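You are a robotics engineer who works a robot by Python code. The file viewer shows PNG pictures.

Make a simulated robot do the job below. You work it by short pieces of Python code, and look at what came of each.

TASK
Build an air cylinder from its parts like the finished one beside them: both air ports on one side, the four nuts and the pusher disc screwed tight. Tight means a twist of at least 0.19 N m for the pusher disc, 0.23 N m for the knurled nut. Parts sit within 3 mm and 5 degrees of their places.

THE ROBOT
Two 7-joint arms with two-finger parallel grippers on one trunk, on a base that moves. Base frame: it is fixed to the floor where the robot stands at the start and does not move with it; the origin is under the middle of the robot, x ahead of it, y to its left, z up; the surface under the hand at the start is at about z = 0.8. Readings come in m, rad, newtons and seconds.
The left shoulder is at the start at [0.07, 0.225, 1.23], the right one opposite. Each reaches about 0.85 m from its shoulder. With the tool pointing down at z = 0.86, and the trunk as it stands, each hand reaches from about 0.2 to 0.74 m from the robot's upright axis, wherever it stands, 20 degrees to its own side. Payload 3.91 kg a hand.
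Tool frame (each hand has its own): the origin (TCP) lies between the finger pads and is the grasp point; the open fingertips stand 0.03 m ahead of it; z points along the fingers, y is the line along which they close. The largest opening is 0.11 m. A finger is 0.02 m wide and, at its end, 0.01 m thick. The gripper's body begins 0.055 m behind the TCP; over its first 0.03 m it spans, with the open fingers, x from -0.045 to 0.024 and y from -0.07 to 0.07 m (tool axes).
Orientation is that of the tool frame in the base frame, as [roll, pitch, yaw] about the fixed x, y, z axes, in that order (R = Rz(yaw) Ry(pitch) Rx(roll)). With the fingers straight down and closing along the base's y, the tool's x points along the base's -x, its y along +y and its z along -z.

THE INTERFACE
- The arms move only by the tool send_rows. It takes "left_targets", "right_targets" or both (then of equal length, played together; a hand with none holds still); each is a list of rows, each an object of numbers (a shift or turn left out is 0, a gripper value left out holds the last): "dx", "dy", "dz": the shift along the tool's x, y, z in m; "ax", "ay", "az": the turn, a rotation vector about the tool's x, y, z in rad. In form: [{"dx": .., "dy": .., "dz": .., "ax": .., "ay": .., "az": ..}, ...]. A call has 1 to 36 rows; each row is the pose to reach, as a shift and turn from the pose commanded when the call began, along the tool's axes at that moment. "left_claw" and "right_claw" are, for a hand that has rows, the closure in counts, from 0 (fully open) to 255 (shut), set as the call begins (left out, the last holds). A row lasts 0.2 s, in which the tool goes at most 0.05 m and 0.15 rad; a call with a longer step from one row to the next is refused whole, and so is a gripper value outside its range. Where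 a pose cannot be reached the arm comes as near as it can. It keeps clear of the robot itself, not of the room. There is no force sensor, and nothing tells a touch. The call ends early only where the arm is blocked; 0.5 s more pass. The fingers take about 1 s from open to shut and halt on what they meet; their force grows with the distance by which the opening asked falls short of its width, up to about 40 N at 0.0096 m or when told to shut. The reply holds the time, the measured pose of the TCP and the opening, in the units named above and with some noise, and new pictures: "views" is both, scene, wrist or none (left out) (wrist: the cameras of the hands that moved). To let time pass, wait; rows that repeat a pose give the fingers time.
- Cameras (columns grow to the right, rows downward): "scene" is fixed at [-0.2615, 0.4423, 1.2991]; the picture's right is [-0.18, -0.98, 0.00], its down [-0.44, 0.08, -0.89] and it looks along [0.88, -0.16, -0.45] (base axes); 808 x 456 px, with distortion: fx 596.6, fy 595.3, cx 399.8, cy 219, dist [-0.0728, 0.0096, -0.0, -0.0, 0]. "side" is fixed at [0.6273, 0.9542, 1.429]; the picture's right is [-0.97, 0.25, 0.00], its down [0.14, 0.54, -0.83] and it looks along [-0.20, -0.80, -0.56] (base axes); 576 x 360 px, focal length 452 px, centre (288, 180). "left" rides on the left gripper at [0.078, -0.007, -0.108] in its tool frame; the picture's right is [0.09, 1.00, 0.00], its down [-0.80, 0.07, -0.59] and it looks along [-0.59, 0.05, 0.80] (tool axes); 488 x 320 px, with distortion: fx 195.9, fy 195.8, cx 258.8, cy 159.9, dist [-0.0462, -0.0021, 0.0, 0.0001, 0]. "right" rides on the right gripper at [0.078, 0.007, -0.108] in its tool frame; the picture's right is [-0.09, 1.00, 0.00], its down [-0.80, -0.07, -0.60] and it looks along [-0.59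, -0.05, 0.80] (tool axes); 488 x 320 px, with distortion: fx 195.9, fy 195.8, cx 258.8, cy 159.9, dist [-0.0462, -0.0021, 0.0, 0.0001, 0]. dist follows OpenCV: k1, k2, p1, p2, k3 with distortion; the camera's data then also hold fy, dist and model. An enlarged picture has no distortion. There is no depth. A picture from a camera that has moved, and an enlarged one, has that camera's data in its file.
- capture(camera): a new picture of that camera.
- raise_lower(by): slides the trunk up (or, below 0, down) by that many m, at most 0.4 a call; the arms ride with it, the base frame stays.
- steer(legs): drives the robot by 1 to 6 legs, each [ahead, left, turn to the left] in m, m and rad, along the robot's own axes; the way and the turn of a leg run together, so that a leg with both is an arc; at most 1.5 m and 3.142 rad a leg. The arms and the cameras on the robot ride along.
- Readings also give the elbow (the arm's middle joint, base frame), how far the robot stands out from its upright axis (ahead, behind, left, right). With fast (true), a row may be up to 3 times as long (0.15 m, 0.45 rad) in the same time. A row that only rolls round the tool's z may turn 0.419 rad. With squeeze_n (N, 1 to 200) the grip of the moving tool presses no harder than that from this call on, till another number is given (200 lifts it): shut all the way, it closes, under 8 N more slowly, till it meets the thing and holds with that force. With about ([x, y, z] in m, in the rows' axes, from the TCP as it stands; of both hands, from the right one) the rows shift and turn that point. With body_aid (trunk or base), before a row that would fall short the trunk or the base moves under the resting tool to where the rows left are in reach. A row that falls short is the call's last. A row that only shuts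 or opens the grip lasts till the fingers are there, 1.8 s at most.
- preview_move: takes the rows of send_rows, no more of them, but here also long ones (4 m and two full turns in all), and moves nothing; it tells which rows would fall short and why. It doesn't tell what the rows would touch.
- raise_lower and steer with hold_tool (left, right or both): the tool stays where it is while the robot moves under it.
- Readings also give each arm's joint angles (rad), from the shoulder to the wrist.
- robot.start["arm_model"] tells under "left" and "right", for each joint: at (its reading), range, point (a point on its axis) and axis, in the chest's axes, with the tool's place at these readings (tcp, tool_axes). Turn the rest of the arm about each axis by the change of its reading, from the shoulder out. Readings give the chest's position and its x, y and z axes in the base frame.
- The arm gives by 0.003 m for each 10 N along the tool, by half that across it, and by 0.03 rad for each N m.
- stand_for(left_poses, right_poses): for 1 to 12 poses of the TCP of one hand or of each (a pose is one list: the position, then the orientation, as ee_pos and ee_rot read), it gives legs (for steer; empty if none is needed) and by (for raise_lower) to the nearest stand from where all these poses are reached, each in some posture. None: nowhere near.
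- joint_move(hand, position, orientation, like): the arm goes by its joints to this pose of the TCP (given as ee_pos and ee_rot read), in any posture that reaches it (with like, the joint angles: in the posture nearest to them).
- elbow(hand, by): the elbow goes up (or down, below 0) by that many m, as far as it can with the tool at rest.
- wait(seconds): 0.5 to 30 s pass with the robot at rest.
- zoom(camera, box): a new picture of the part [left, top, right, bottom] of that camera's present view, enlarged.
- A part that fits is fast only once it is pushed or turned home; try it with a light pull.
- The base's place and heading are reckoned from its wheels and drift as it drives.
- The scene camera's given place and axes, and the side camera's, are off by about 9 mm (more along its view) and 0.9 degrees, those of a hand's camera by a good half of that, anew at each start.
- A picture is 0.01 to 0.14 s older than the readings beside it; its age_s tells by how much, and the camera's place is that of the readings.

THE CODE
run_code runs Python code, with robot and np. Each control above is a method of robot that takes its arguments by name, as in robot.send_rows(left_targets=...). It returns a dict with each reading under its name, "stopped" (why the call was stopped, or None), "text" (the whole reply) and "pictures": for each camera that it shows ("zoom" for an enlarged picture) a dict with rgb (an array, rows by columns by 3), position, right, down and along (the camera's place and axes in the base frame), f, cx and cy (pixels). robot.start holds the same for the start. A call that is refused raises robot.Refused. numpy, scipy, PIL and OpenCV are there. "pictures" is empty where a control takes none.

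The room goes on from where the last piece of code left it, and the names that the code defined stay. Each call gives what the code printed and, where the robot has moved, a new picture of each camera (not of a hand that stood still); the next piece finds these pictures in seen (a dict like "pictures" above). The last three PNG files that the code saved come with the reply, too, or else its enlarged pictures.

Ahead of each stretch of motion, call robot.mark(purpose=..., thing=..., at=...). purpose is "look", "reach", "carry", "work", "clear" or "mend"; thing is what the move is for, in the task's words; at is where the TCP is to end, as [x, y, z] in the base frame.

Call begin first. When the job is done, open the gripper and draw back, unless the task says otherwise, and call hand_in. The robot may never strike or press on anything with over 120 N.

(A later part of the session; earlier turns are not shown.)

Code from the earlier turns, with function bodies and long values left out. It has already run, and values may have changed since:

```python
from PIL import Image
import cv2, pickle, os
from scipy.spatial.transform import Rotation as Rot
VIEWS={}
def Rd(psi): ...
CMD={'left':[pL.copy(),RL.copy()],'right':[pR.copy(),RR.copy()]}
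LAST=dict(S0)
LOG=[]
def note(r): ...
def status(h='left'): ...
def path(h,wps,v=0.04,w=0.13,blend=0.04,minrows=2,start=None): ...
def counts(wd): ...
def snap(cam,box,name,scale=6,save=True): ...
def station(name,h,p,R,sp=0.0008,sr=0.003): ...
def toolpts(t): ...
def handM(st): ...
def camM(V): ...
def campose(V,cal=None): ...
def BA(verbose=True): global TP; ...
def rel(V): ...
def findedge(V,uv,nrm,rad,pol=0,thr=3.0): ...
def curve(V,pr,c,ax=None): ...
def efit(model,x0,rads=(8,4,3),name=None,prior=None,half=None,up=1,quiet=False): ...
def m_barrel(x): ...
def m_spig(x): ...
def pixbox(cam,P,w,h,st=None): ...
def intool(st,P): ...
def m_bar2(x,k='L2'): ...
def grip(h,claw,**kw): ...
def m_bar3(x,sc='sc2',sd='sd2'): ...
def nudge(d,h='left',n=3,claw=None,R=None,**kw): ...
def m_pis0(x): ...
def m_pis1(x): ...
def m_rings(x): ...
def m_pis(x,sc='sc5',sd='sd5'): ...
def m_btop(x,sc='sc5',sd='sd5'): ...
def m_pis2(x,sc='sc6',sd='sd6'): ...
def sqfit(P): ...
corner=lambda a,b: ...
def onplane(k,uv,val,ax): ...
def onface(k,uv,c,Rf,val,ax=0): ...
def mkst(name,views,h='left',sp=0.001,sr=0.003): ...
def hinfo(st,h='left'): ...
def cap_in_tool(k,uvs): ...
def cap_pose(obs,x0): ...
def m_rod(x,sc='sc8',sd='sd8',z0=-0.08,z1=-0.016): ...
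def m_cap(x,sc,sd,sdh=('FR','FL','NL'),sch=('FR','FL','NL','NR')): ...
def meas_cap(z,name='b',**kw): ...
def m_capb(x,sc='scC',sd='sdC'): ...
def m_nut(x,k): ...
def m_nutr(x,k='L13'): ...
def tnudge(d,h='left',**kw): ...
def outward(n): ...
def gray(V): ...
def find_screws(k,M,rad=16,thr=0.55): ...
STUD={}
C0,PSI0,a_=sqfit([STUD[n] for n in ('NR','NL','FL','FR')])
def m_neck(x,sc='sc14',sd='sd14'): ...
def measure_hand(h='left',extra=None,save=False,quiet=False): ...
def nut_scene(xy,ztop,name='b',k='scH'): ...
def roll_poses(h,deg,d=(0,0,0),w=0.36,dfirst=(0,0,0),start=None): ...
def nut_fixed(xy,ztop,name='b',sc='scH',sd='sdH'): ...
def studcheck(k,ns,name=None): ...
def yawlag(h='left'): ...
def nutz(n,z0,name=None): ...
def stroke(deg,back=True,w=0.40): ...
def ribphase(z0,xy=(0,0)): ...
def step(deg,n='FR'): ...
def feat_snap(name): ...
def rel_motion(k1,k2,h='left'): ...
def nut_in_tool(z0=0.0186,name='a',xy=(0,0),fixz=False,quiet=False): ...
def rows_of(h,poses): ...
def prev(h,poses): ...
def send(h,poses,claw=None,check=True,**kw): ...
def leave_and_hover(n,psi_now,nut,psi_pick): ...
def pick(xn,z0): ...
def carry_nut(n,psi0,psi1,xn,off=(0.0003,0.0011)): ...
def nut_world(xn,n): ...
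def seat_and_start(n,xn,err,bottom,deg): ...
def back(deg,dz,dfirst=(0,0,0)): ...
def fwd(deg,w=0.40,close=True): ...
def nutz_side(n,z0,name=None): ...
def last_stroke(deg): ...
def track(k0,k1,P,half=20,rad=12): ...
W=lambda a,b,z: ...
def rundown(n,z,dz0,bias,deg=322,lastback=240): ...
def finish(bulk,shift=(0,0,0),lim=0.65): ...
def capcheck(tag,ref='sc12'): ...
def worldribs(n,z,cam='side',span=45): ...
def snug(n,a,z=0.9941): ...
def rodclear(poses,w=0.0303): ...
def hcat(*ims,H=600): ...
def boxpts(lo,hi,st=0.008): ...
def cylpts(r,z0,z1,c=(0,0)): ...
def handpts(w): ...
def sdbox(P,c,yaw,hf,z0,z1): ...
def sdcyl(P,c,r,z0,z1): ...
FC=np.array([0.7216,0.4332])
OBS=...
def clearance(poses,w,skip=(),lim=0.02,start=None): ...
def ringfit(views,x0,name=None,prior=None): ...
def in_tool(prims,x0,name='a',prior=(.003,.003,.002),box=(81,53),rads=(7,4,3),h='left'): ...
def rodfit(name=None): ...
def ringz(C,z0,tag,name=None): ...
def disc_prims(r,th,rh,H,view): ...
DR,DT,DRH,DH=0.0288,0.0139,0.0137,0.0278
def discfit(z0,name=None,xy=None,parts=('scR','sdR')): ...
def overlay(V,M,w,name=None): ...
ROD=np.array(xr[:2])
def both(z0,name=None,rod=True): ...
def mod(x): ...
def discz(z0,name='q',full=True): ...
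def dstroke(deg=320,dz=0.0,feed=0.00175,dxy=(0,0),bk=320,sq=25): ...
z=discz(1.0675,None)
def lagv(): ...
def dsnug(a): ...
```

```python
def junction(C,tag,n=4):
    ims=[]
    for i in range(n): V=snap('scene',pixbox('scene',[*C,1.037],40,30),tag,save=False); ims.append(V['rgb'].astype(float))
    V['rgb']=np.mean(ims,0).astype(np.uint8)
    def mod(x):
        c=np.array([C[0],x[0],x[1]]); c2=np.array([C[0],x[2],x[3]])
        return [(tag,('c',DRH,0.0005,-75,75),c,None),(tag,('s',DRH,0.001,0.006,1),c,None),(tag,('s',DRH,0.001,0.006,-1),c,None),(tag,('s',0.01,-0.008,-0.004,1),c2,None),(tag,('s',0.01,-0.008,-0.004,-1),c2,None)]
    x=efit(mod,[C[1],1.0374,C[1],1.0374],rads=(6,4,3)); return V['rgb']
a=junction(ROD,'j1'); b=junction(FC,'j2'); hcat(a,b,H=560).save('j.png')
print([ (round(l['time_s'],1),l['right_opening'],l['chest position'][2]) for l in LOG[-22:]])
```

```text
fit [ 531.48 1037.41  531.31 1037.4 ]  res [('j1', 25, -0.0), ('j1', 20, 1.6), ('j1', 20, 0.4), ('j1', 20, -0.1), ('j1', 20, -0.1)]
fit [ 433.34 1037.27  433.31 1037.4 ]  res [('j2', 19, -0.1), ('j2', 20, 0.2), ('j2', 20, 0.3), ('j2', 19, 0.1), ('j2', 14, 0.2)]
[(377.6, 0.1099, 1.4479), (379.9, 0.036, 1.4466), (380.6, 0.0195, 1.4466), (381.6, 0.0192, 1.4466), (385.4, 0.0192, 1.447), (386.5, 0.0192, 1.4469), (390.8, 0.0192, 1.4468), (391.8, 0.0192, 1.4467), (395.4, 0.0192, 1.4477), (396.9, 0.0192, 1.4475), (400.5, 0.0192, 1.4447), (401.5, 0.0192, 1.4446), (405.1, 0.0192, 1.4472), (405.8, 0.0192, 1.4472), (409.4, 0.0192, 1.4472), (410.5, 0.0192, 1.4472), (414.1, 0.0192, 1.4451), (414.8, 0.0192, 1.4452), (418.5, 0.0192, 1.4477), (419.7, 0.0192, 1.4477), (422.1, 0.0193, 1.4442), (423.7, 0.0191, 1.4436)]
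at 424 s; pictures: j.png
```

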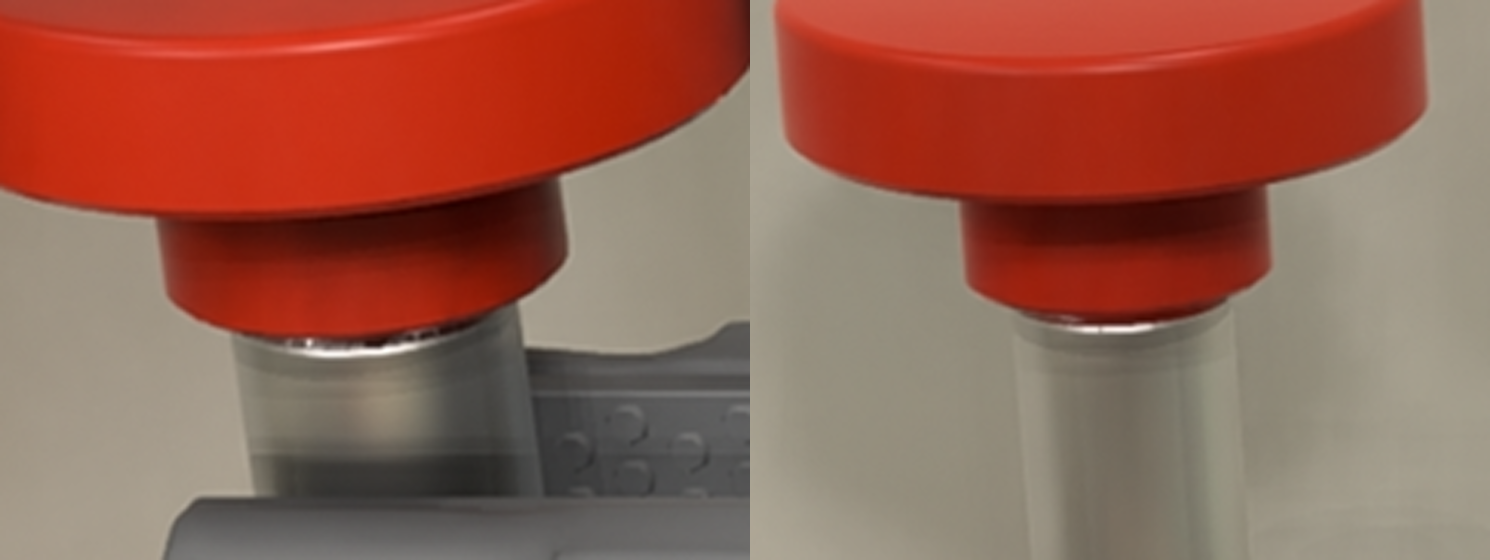

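```python
r=robot.capture(camera='left'); print({k:v for k,v in r.items() if k not in('pictures',)})
print([round(lagv(),2) for i in range(4)])
print([(round(l['time_s'],1),l['left_joint angles'][6],l['left_ee_rot'],l['right_ee_rot']) for l in LOG[-10:]])
```

```text
{'stopped': None, 'text': 'taken', 'taken': ''}
[np.float64(0.32), np.float64(0.32), np.float64(0.32), np.float64(0.32)]
[(405.1, -2.827, [-3.138, -0.005, -1.956], [-3.023, -1.567, 1.244]), (405.8, -2.829, [-3.139, -0.007, -1.956], [-3.028, -1.568, 1.247]), (409.4, 2.754, [-3.136, -0.006, -2.649], [-2.934, -1.567, 1.154]), (410.5, 2.745, [-3.135, -0.004, -2.657], [-2.926, -1.568, 1.145]), (414.1, -2.827, [-3.138, -0.003, -1.959], [-2.457, -1.567, 0.676]), (414.8, -2.831, [-3.137, -0.005, -1.959], [-2.886, -1.566, 1.106]), (418.5, 2.754, [-3.137, -0.004, -2.648], [-2.793, -1.569, 1.011]), (419.7, 2.751, [-3.137, -0.006, -2.65], [-2.762, -1.569, 0.982]), (422.1, -0.284, [-3.138, 0.006, 0.58], [-2.623, -1.568, 0.837]), (423.7, -0.63, [-3.14, 0.001, 0.231], [-2.68, -1.569, 0.898])]
at 424 s; pictures: 1205_zoom.png, 1206_zoom.png, 1207_zoom.png
```

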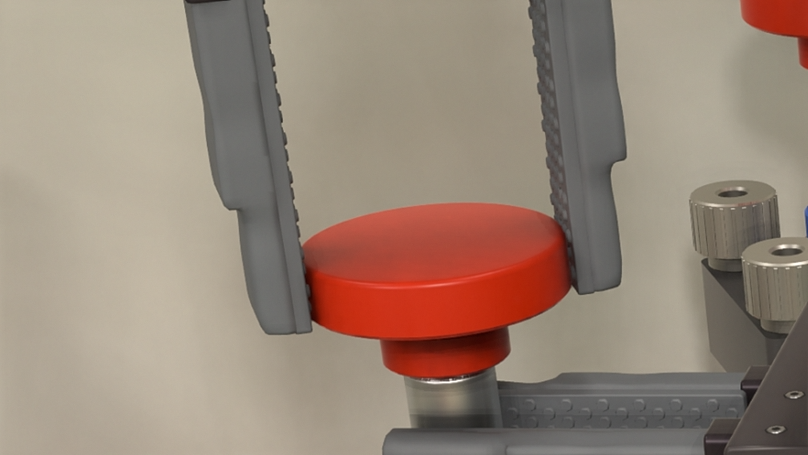

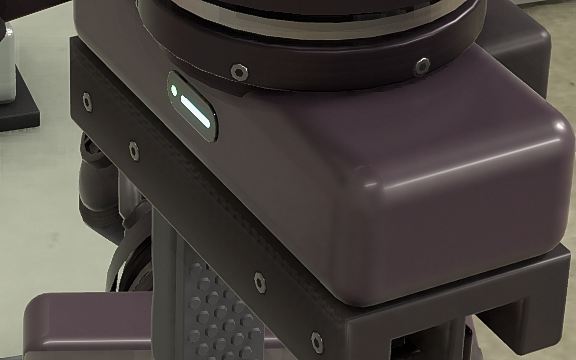

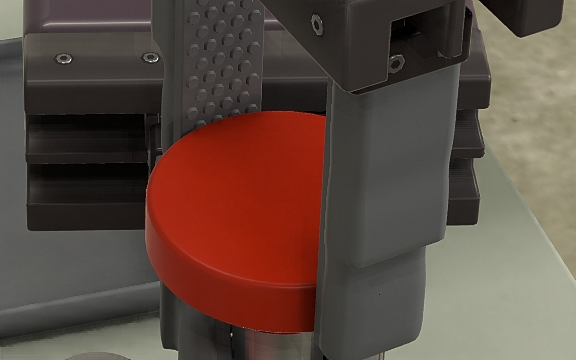

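```python
a0=VIEWS['j1']['rgb'].copy()
dsnug(38); a=junction(ROD,'j3',n=1)
def cropj(im): 
    h,w=im.shape[:2]; return cv2.resize(im[int(h*.5):int(h*.75),int(w*.25):int(w*.75)],None,fx=8,fy=8,interpolation=cv2.INTER_CUBIC)
Image.fromarray(np.vstack([cropj(a0),cropj(a)])).save('j.png')
```

```text
lag 0.76 vision 0.85 0.0559 -1.279 right 0.0197 -0.56 [0.511, -0.101, -1.681, 0.953, 0.325, 0.382, -2.47]
disc dy -0.07 top 1065.52  (to go 0.42)
fit [ 530.74 1037.68  530.67 1037.4 ]  res [('j3', 23, -0.0), ('j3', 20, 1.3), ('j3', 20, 0.6), ('j3', 20, -0.2), ('j3', 20, -0.1)]
at 425 s; pictures: scene, right, left, side, j.png
```

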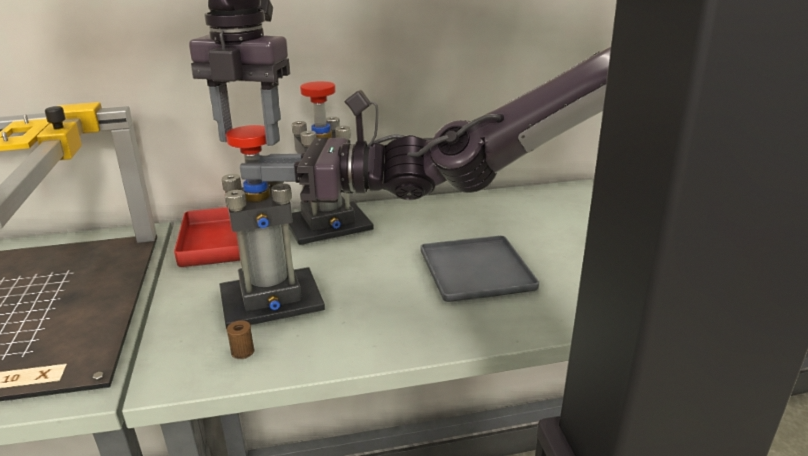

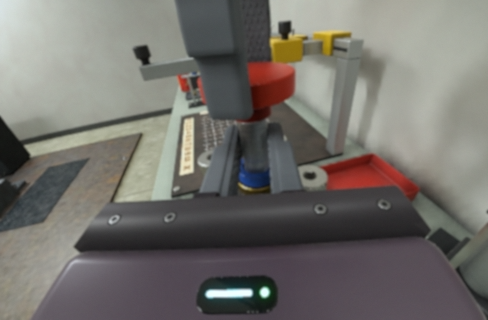

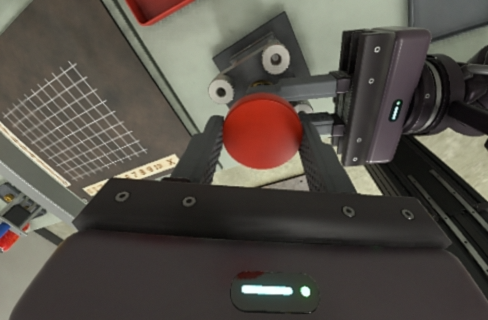

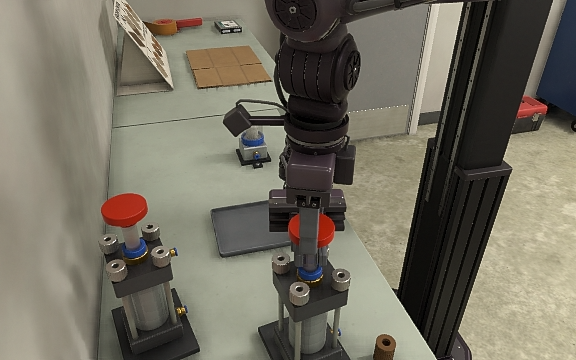

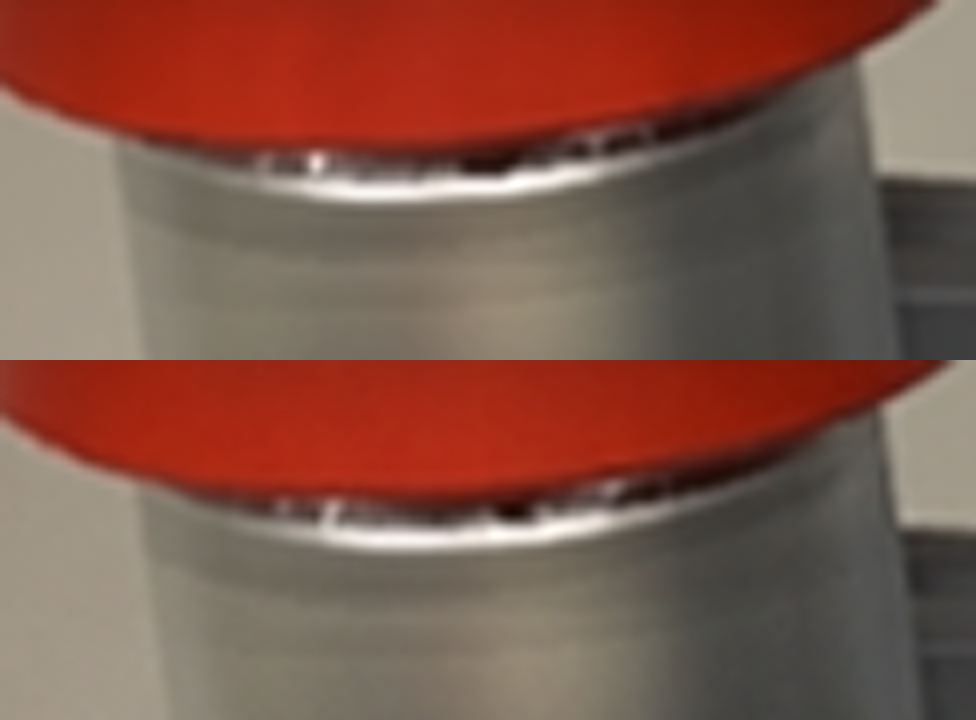

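```python
robot.mark(purpose="clear",thing="pusher disc",at=[0.40,0.50,1.16])
l0,v0,r0=yawlag(),lagv(),yawlag('right')
r=note(robot.send_rows(left_targets=[{}],right_targets=[{}],left_claw=counts(0.072),right_claw=counts(0.040),views='none'))
print('left %.2f -> %.2f, vision %.2f -> %.2f, right %.2f -> %.2f'%(l0,yawlag(),v0,lagv(),r0,yawlag('right'))); status(); status('right'); discz(1.0651)
pl,Rl=CMD['left']; pr,Rr=CMD['right']
L=path('left',[(pl+[0,0,0.04],Rl),([0.44,0.52,1.14],Rd(148)),([0.36,0.50,1.15],Rd(140))],v=0.035,blend=0.012)
Rp=path('right',[(pr-0.08*Rr[:,2],Rr),(pr-0.2*Rr[:,2]+[0,0,0.04],Rr)],v=0.035,blend=0.012)
n=max(len(L),len(Rp)); L+= [L[-1]]*(n-len(L)); Rp+=[Rp[-1]]*(n-len(Rp))
OBS['disc']=lambda P:sdcyl(P,ROD,0.029,1.051,1.0655)
print(n,clearance([CMD['left']]+L,0.072),clearance([CMD['right']]+Rp,0.04))
print(robot.preview_move(left_targets=rows_of('left',L),right_targets=rows_of('right',Rp))['text'][:600])
```

```text
left 0.76 -> -0.10, vision 0.85 -> -0.07, right -0.56 -> -0.16
left t 426.2 stopped None cmd [0.4918 0.5312 1.0791] psi 155.0 err mm [-0.6 -4.  -1.3] deg [-0.34  0.16 -0.1 ] open 0.0722 q [1.454, 1.37, -1.819, 2.107, -1.265, -0.199, -1.302] chest [0.1451, 0.2007, 1.4446]
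right t 426.2 stopped None cmd [0.4887 0.515  1.0152] psi -180.0 err mm [-2.3 -3.6 -2.2] deg [-0.12  0.25 -0.16] open 0.0405 q [0.515, -0.103, -1.682, 0.953, 0.318, 0.386, -2.468] chest [0.1451, 0.2007, 1.4446]
disc dy 0.14 top 1065.18  (to go 0.08)
9 {('fing', 'disc'): (6.3, 0.7)} {('body', 'nuts'): (19.9, 0.0), ('fing', 'nuts'): (7.9, 0.0), ('fing', 'bush'): (17.3, 0.0), ('fing', 'rod'): (8.6, 1.0)}
left hand would fall short: row 6, 7, 8, 9 (row 6: joint 4, 5 at its end (1 is at the shoulder); short by 0.019 m and 0.035 rad; the last pose is in reach with the trunk moved by -0.3 m; with body_aid the robot looks for a place from which the rows are in reach)
at 426 s; pictures: scene, right, left, side, q.png
```

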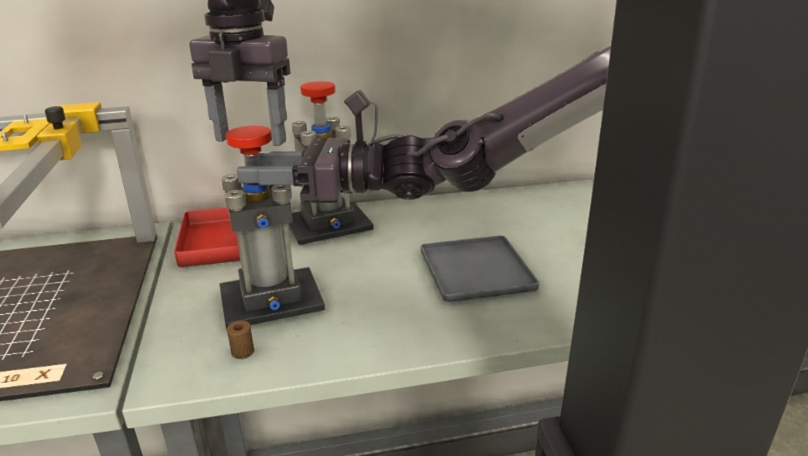

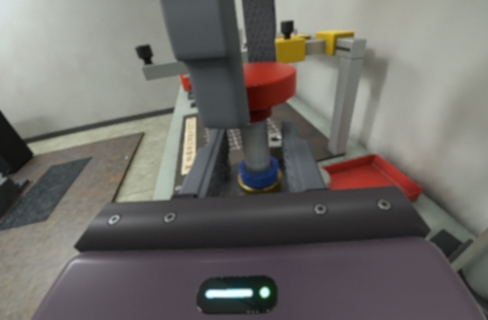

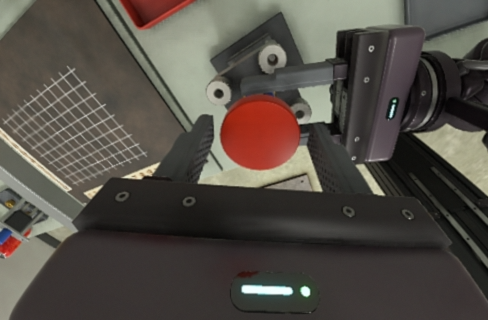

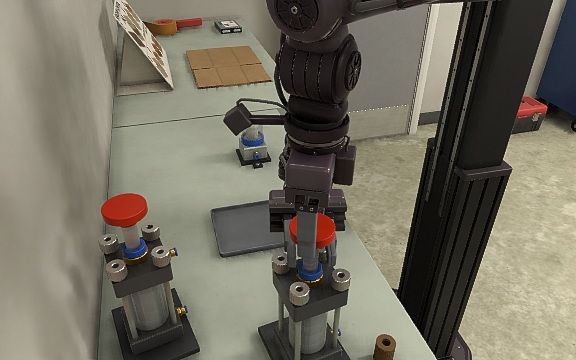

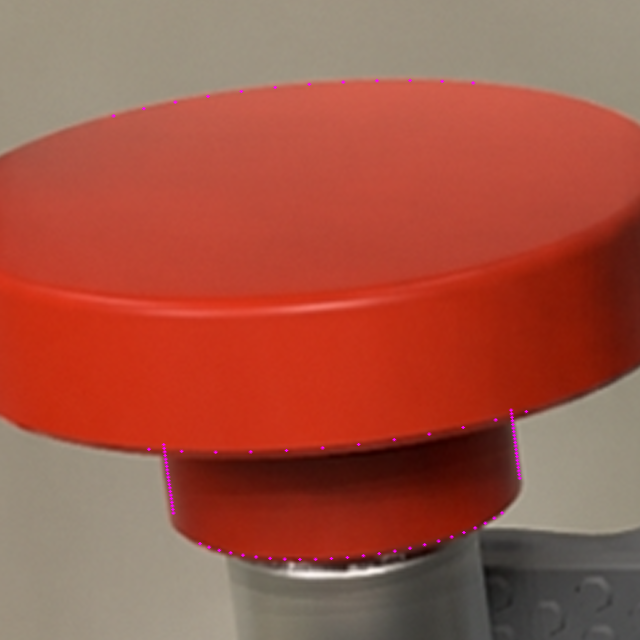

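```python
def tilt(psi,v): return Rot.from_rotvec(np.radians(v)).as_matrix()@Rd(psi)
for nm,Wl in dict(a=[(pl+[0,0,0.035],Rl),([0.43,0.57,1.12],Rd(155)),([0.36,0.63,1.12],Rd(155))],
                  b=[(pl+[0,0,0.035],Rl),([0.46,0.60,1.12],Rd(155)),([0.42,0.68,1.13],Rd(155))],
                  c=[(pl+[0,0,0.035],Rl),([0.43,0.55,1.12],tilt(155,[0,-5,0])),([0.35,0.58,1.12],tilt(155,[0,-10,0]))],
                  d=[(pl+[0,0,0.035],Rl),([0.43,0.57,1.11],Rd(155)),([0.35,0.62,1.09],Rd(155))]).items():
    L=path('left',Wl,v=0.035,blend=0.008); print(nm,len(L),clearance([CMD['left']]+L,0.072),prev('left',L)[:200])
```

```text
a 8 {('fing', 'disc'): (6.3, 0.7)} every row is in reach
b 8 {('fing', 'disc'): (6.3, 0.7)} every row is in reach
c 8 {('fing', 'disc'): (6.3, 0.7)} every row is in reach
d 8 {('fing', 'disc'): (6.3, 0.7)} every row is in reach
at 426 s; pictures: scene, side
```

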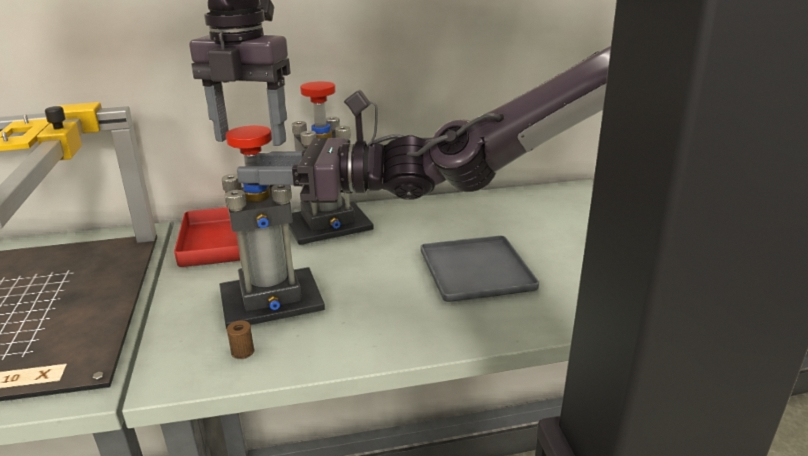

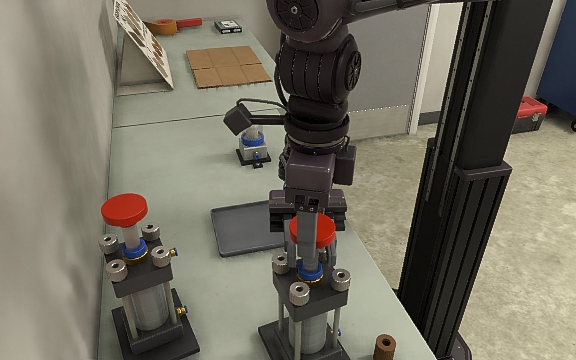

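```python
robot.mark(purpose="clear",thing="air cylinder",at=[0.355,0.62,1.12])
L=path('left',[(pl+[0,0,0.035],Rl),([0.43,0.567,1.12],Rd(155)),([0.355,0.62,1.12],Rd(155))],v=0.035,blend=0.008)
Rp=path('right',[(pr-0.08*Rr[:,2],Rr),(pr-0.2*Rr[:,2]+[0,0,0.04],Rr)],v=0.035,blend=0.012)
n=max(len(L),len(Rp)); L+= [L[-1]]*(n-len(L)); Rp+=[Rp[-1]]*(n-len(Rp)); print(n,clearance([CMD['left']]+L,0.072))
a=dict(left_targets=rows_of('left',L),right_targets=rows_of('right',Rp)); t=robot.preview_move(**a)['text']; print(t[:200]); assert 'every row is in reach' in t
r=note(robot.send_rows(**a,views='none')); CMD['left']=list(L[-1]); CMD['right']=list(Rp[-1]); status(); status('right')
a=snap('scene',pixbox('scene',[*C0,0.93],130,210),'e1',4,save=False); b=snap('scene',pixbox('scene',[*FC,0.93],110,178),'e2',4,save=False); hcat(a['rgb'],b['rgb'],H=900).save('end1.png')
a=snap('side',[70,180,420,360],'e3',4)
```

```text
9 {('fing', 'disc'): (6.3, 0.7)}
every row is in reach
left t 429.0 stopped None cmd [0.355 0.62  1.12 ] psi 155.0 err mm [-0.6 -3.8 -2.3] deg [-0.34  0.16 -0.1 ] open 0.0722 q [1.309, 2.054, -1.653, 2.375, -1.262, -0.134, -1.716] chest [0.1446, 0.1981, 1.4438]
right t 429.0 stopped None cmd [0.4471 0.3193 1.0552] psi -180.0 err mm [-0.  -3.2 -2.3] deg [-0.12  0.25 -0.04] open 0.0405 q [0.578, 0.599, -1.777, 1.719, 0.379, 0.335, -2.522] chest [0.1446, 0.1981, 1.4438]
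at 429 s; pictures: scene, right, left, side, end1.png, e3.png
```

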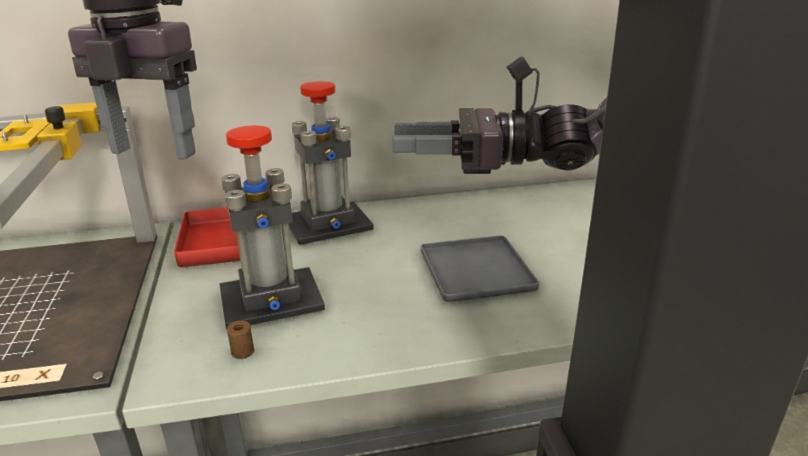

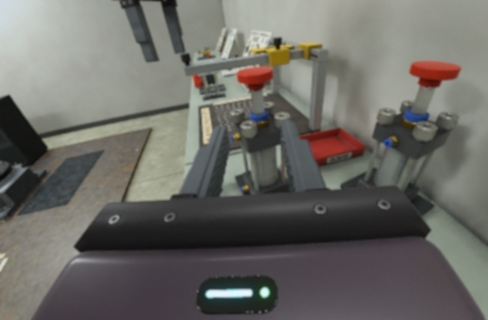

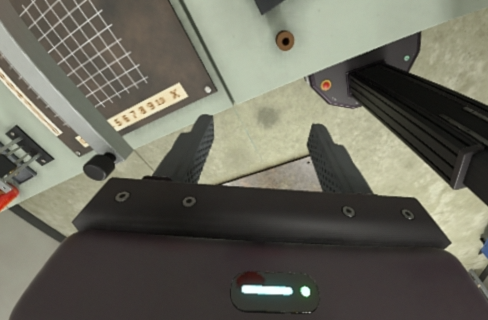

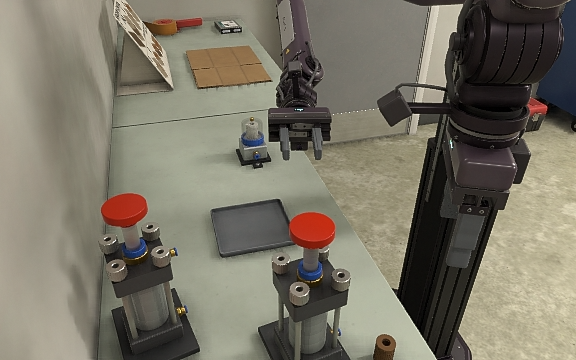

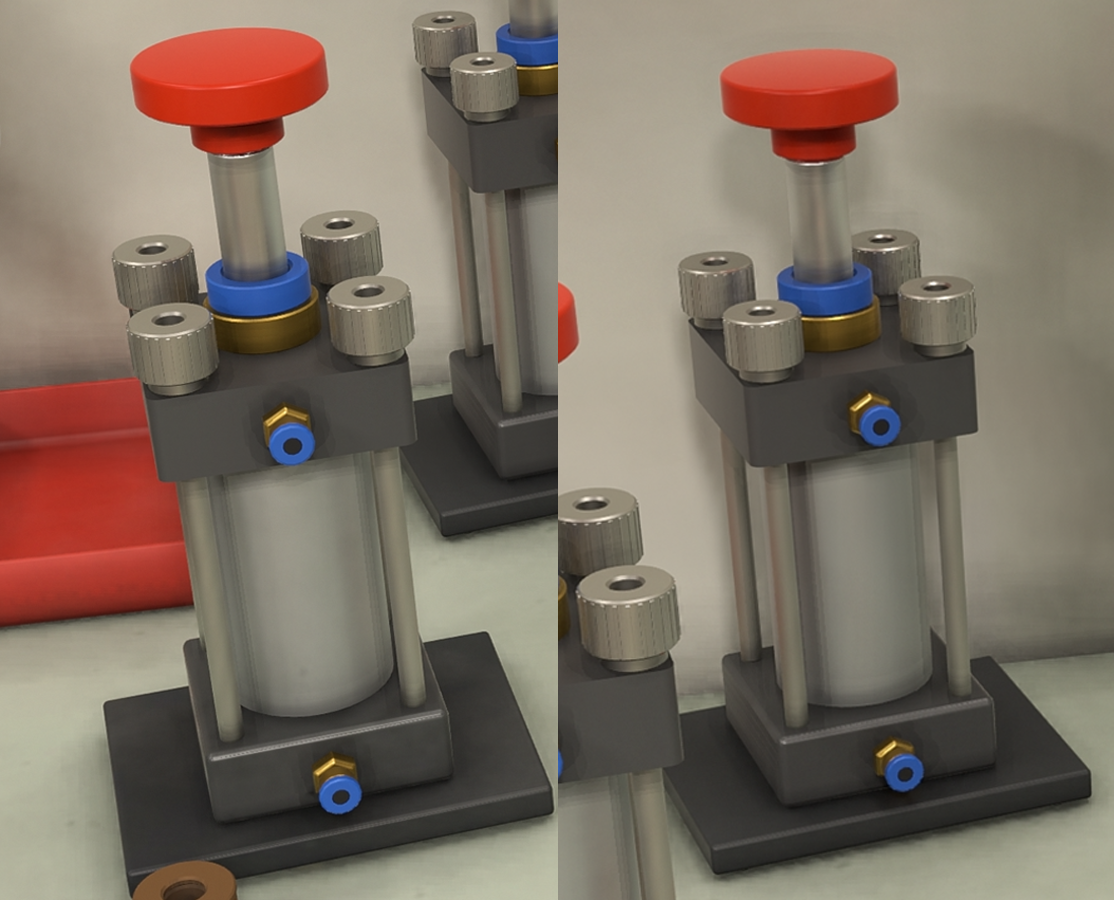

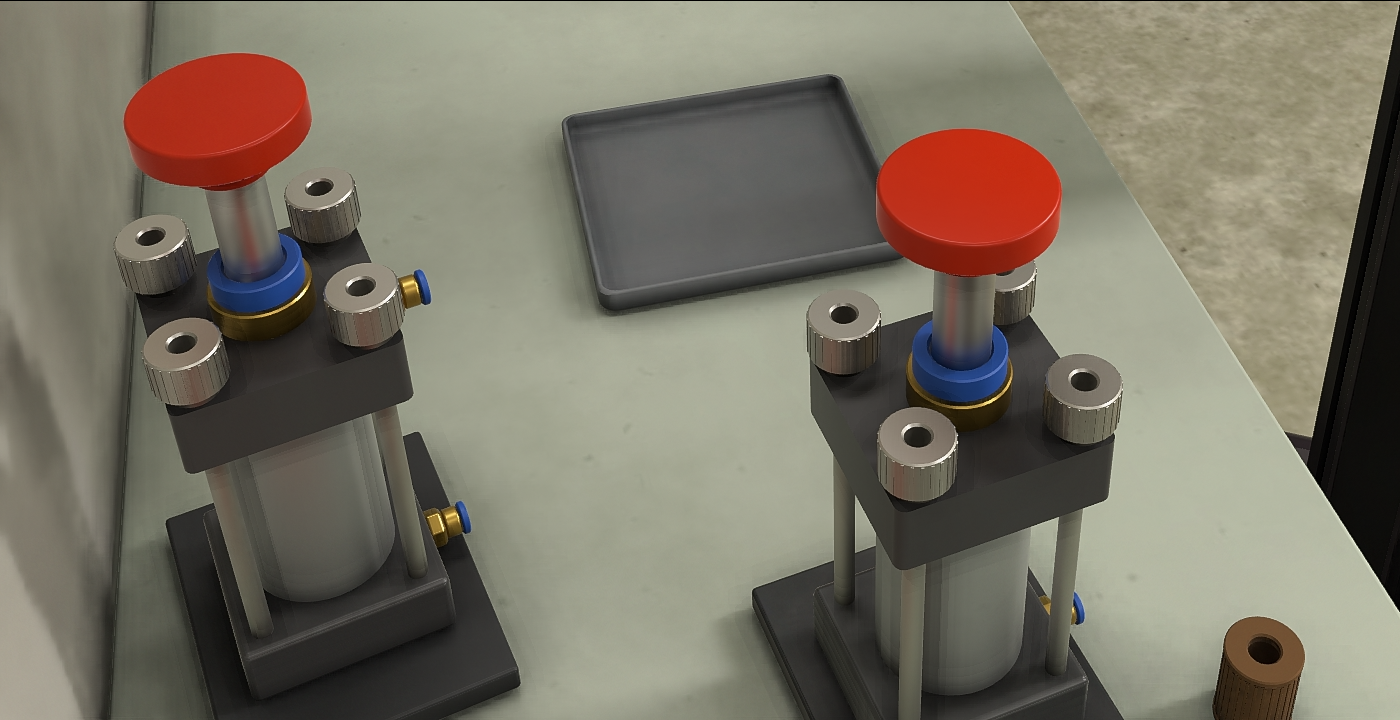

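```python
for n in STUD: nutz(n,0.9941)
discz(1.0651,None); ringz(ROD,0.9946,'g1')
s0=robot.start['pictures']['scene']['rgb']; s1=robot.capture(camera='scene')['pictures']['scene']['rgb']
d0=robot.start['pictures']['side']['rgb']; d1=robot.capture(camera='side')['pictures']['side']['rgb']
Image.fromarray(np.vstack([s0,s1])).save('cmp1.png'); Image.fromarray(np.vstack([d0,d1])).save('cmp2.png')
```

```text
nut NL dy 0.18 top 994.21
nut NR dy 0.13 top 994.11
nut FL dy 0.07 top 994.08
nut FR dy -0.08 top 993.94
disc dy 0.09 top 1064.79  (to go -0.31)
fit [530.88 994.45]  res [('g1', 20, 0.1), ('g1', 18, -0.1), ('g1', 20, 0.0), ('g1', 20, -0.0)]
at 429 s; pictures: cmp1.png, cmp2.png
```

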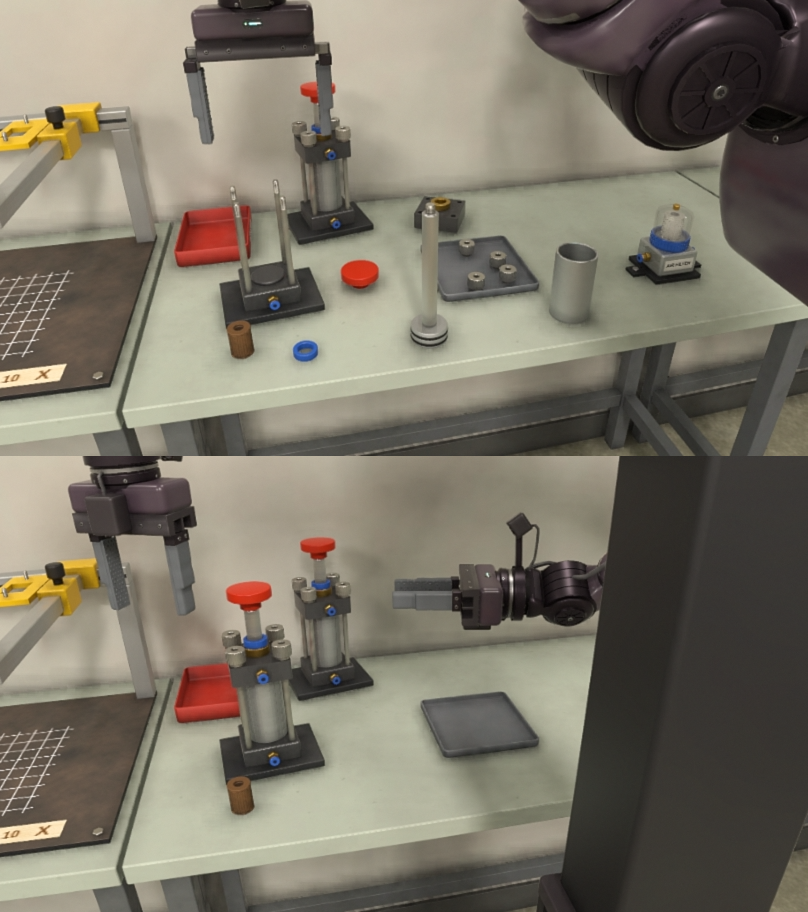

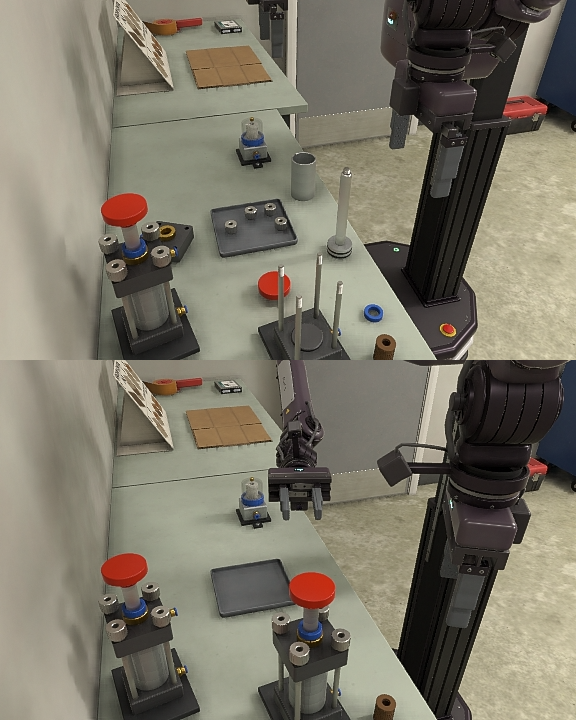

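Request:
hand_in()

```text
Handed in.
```

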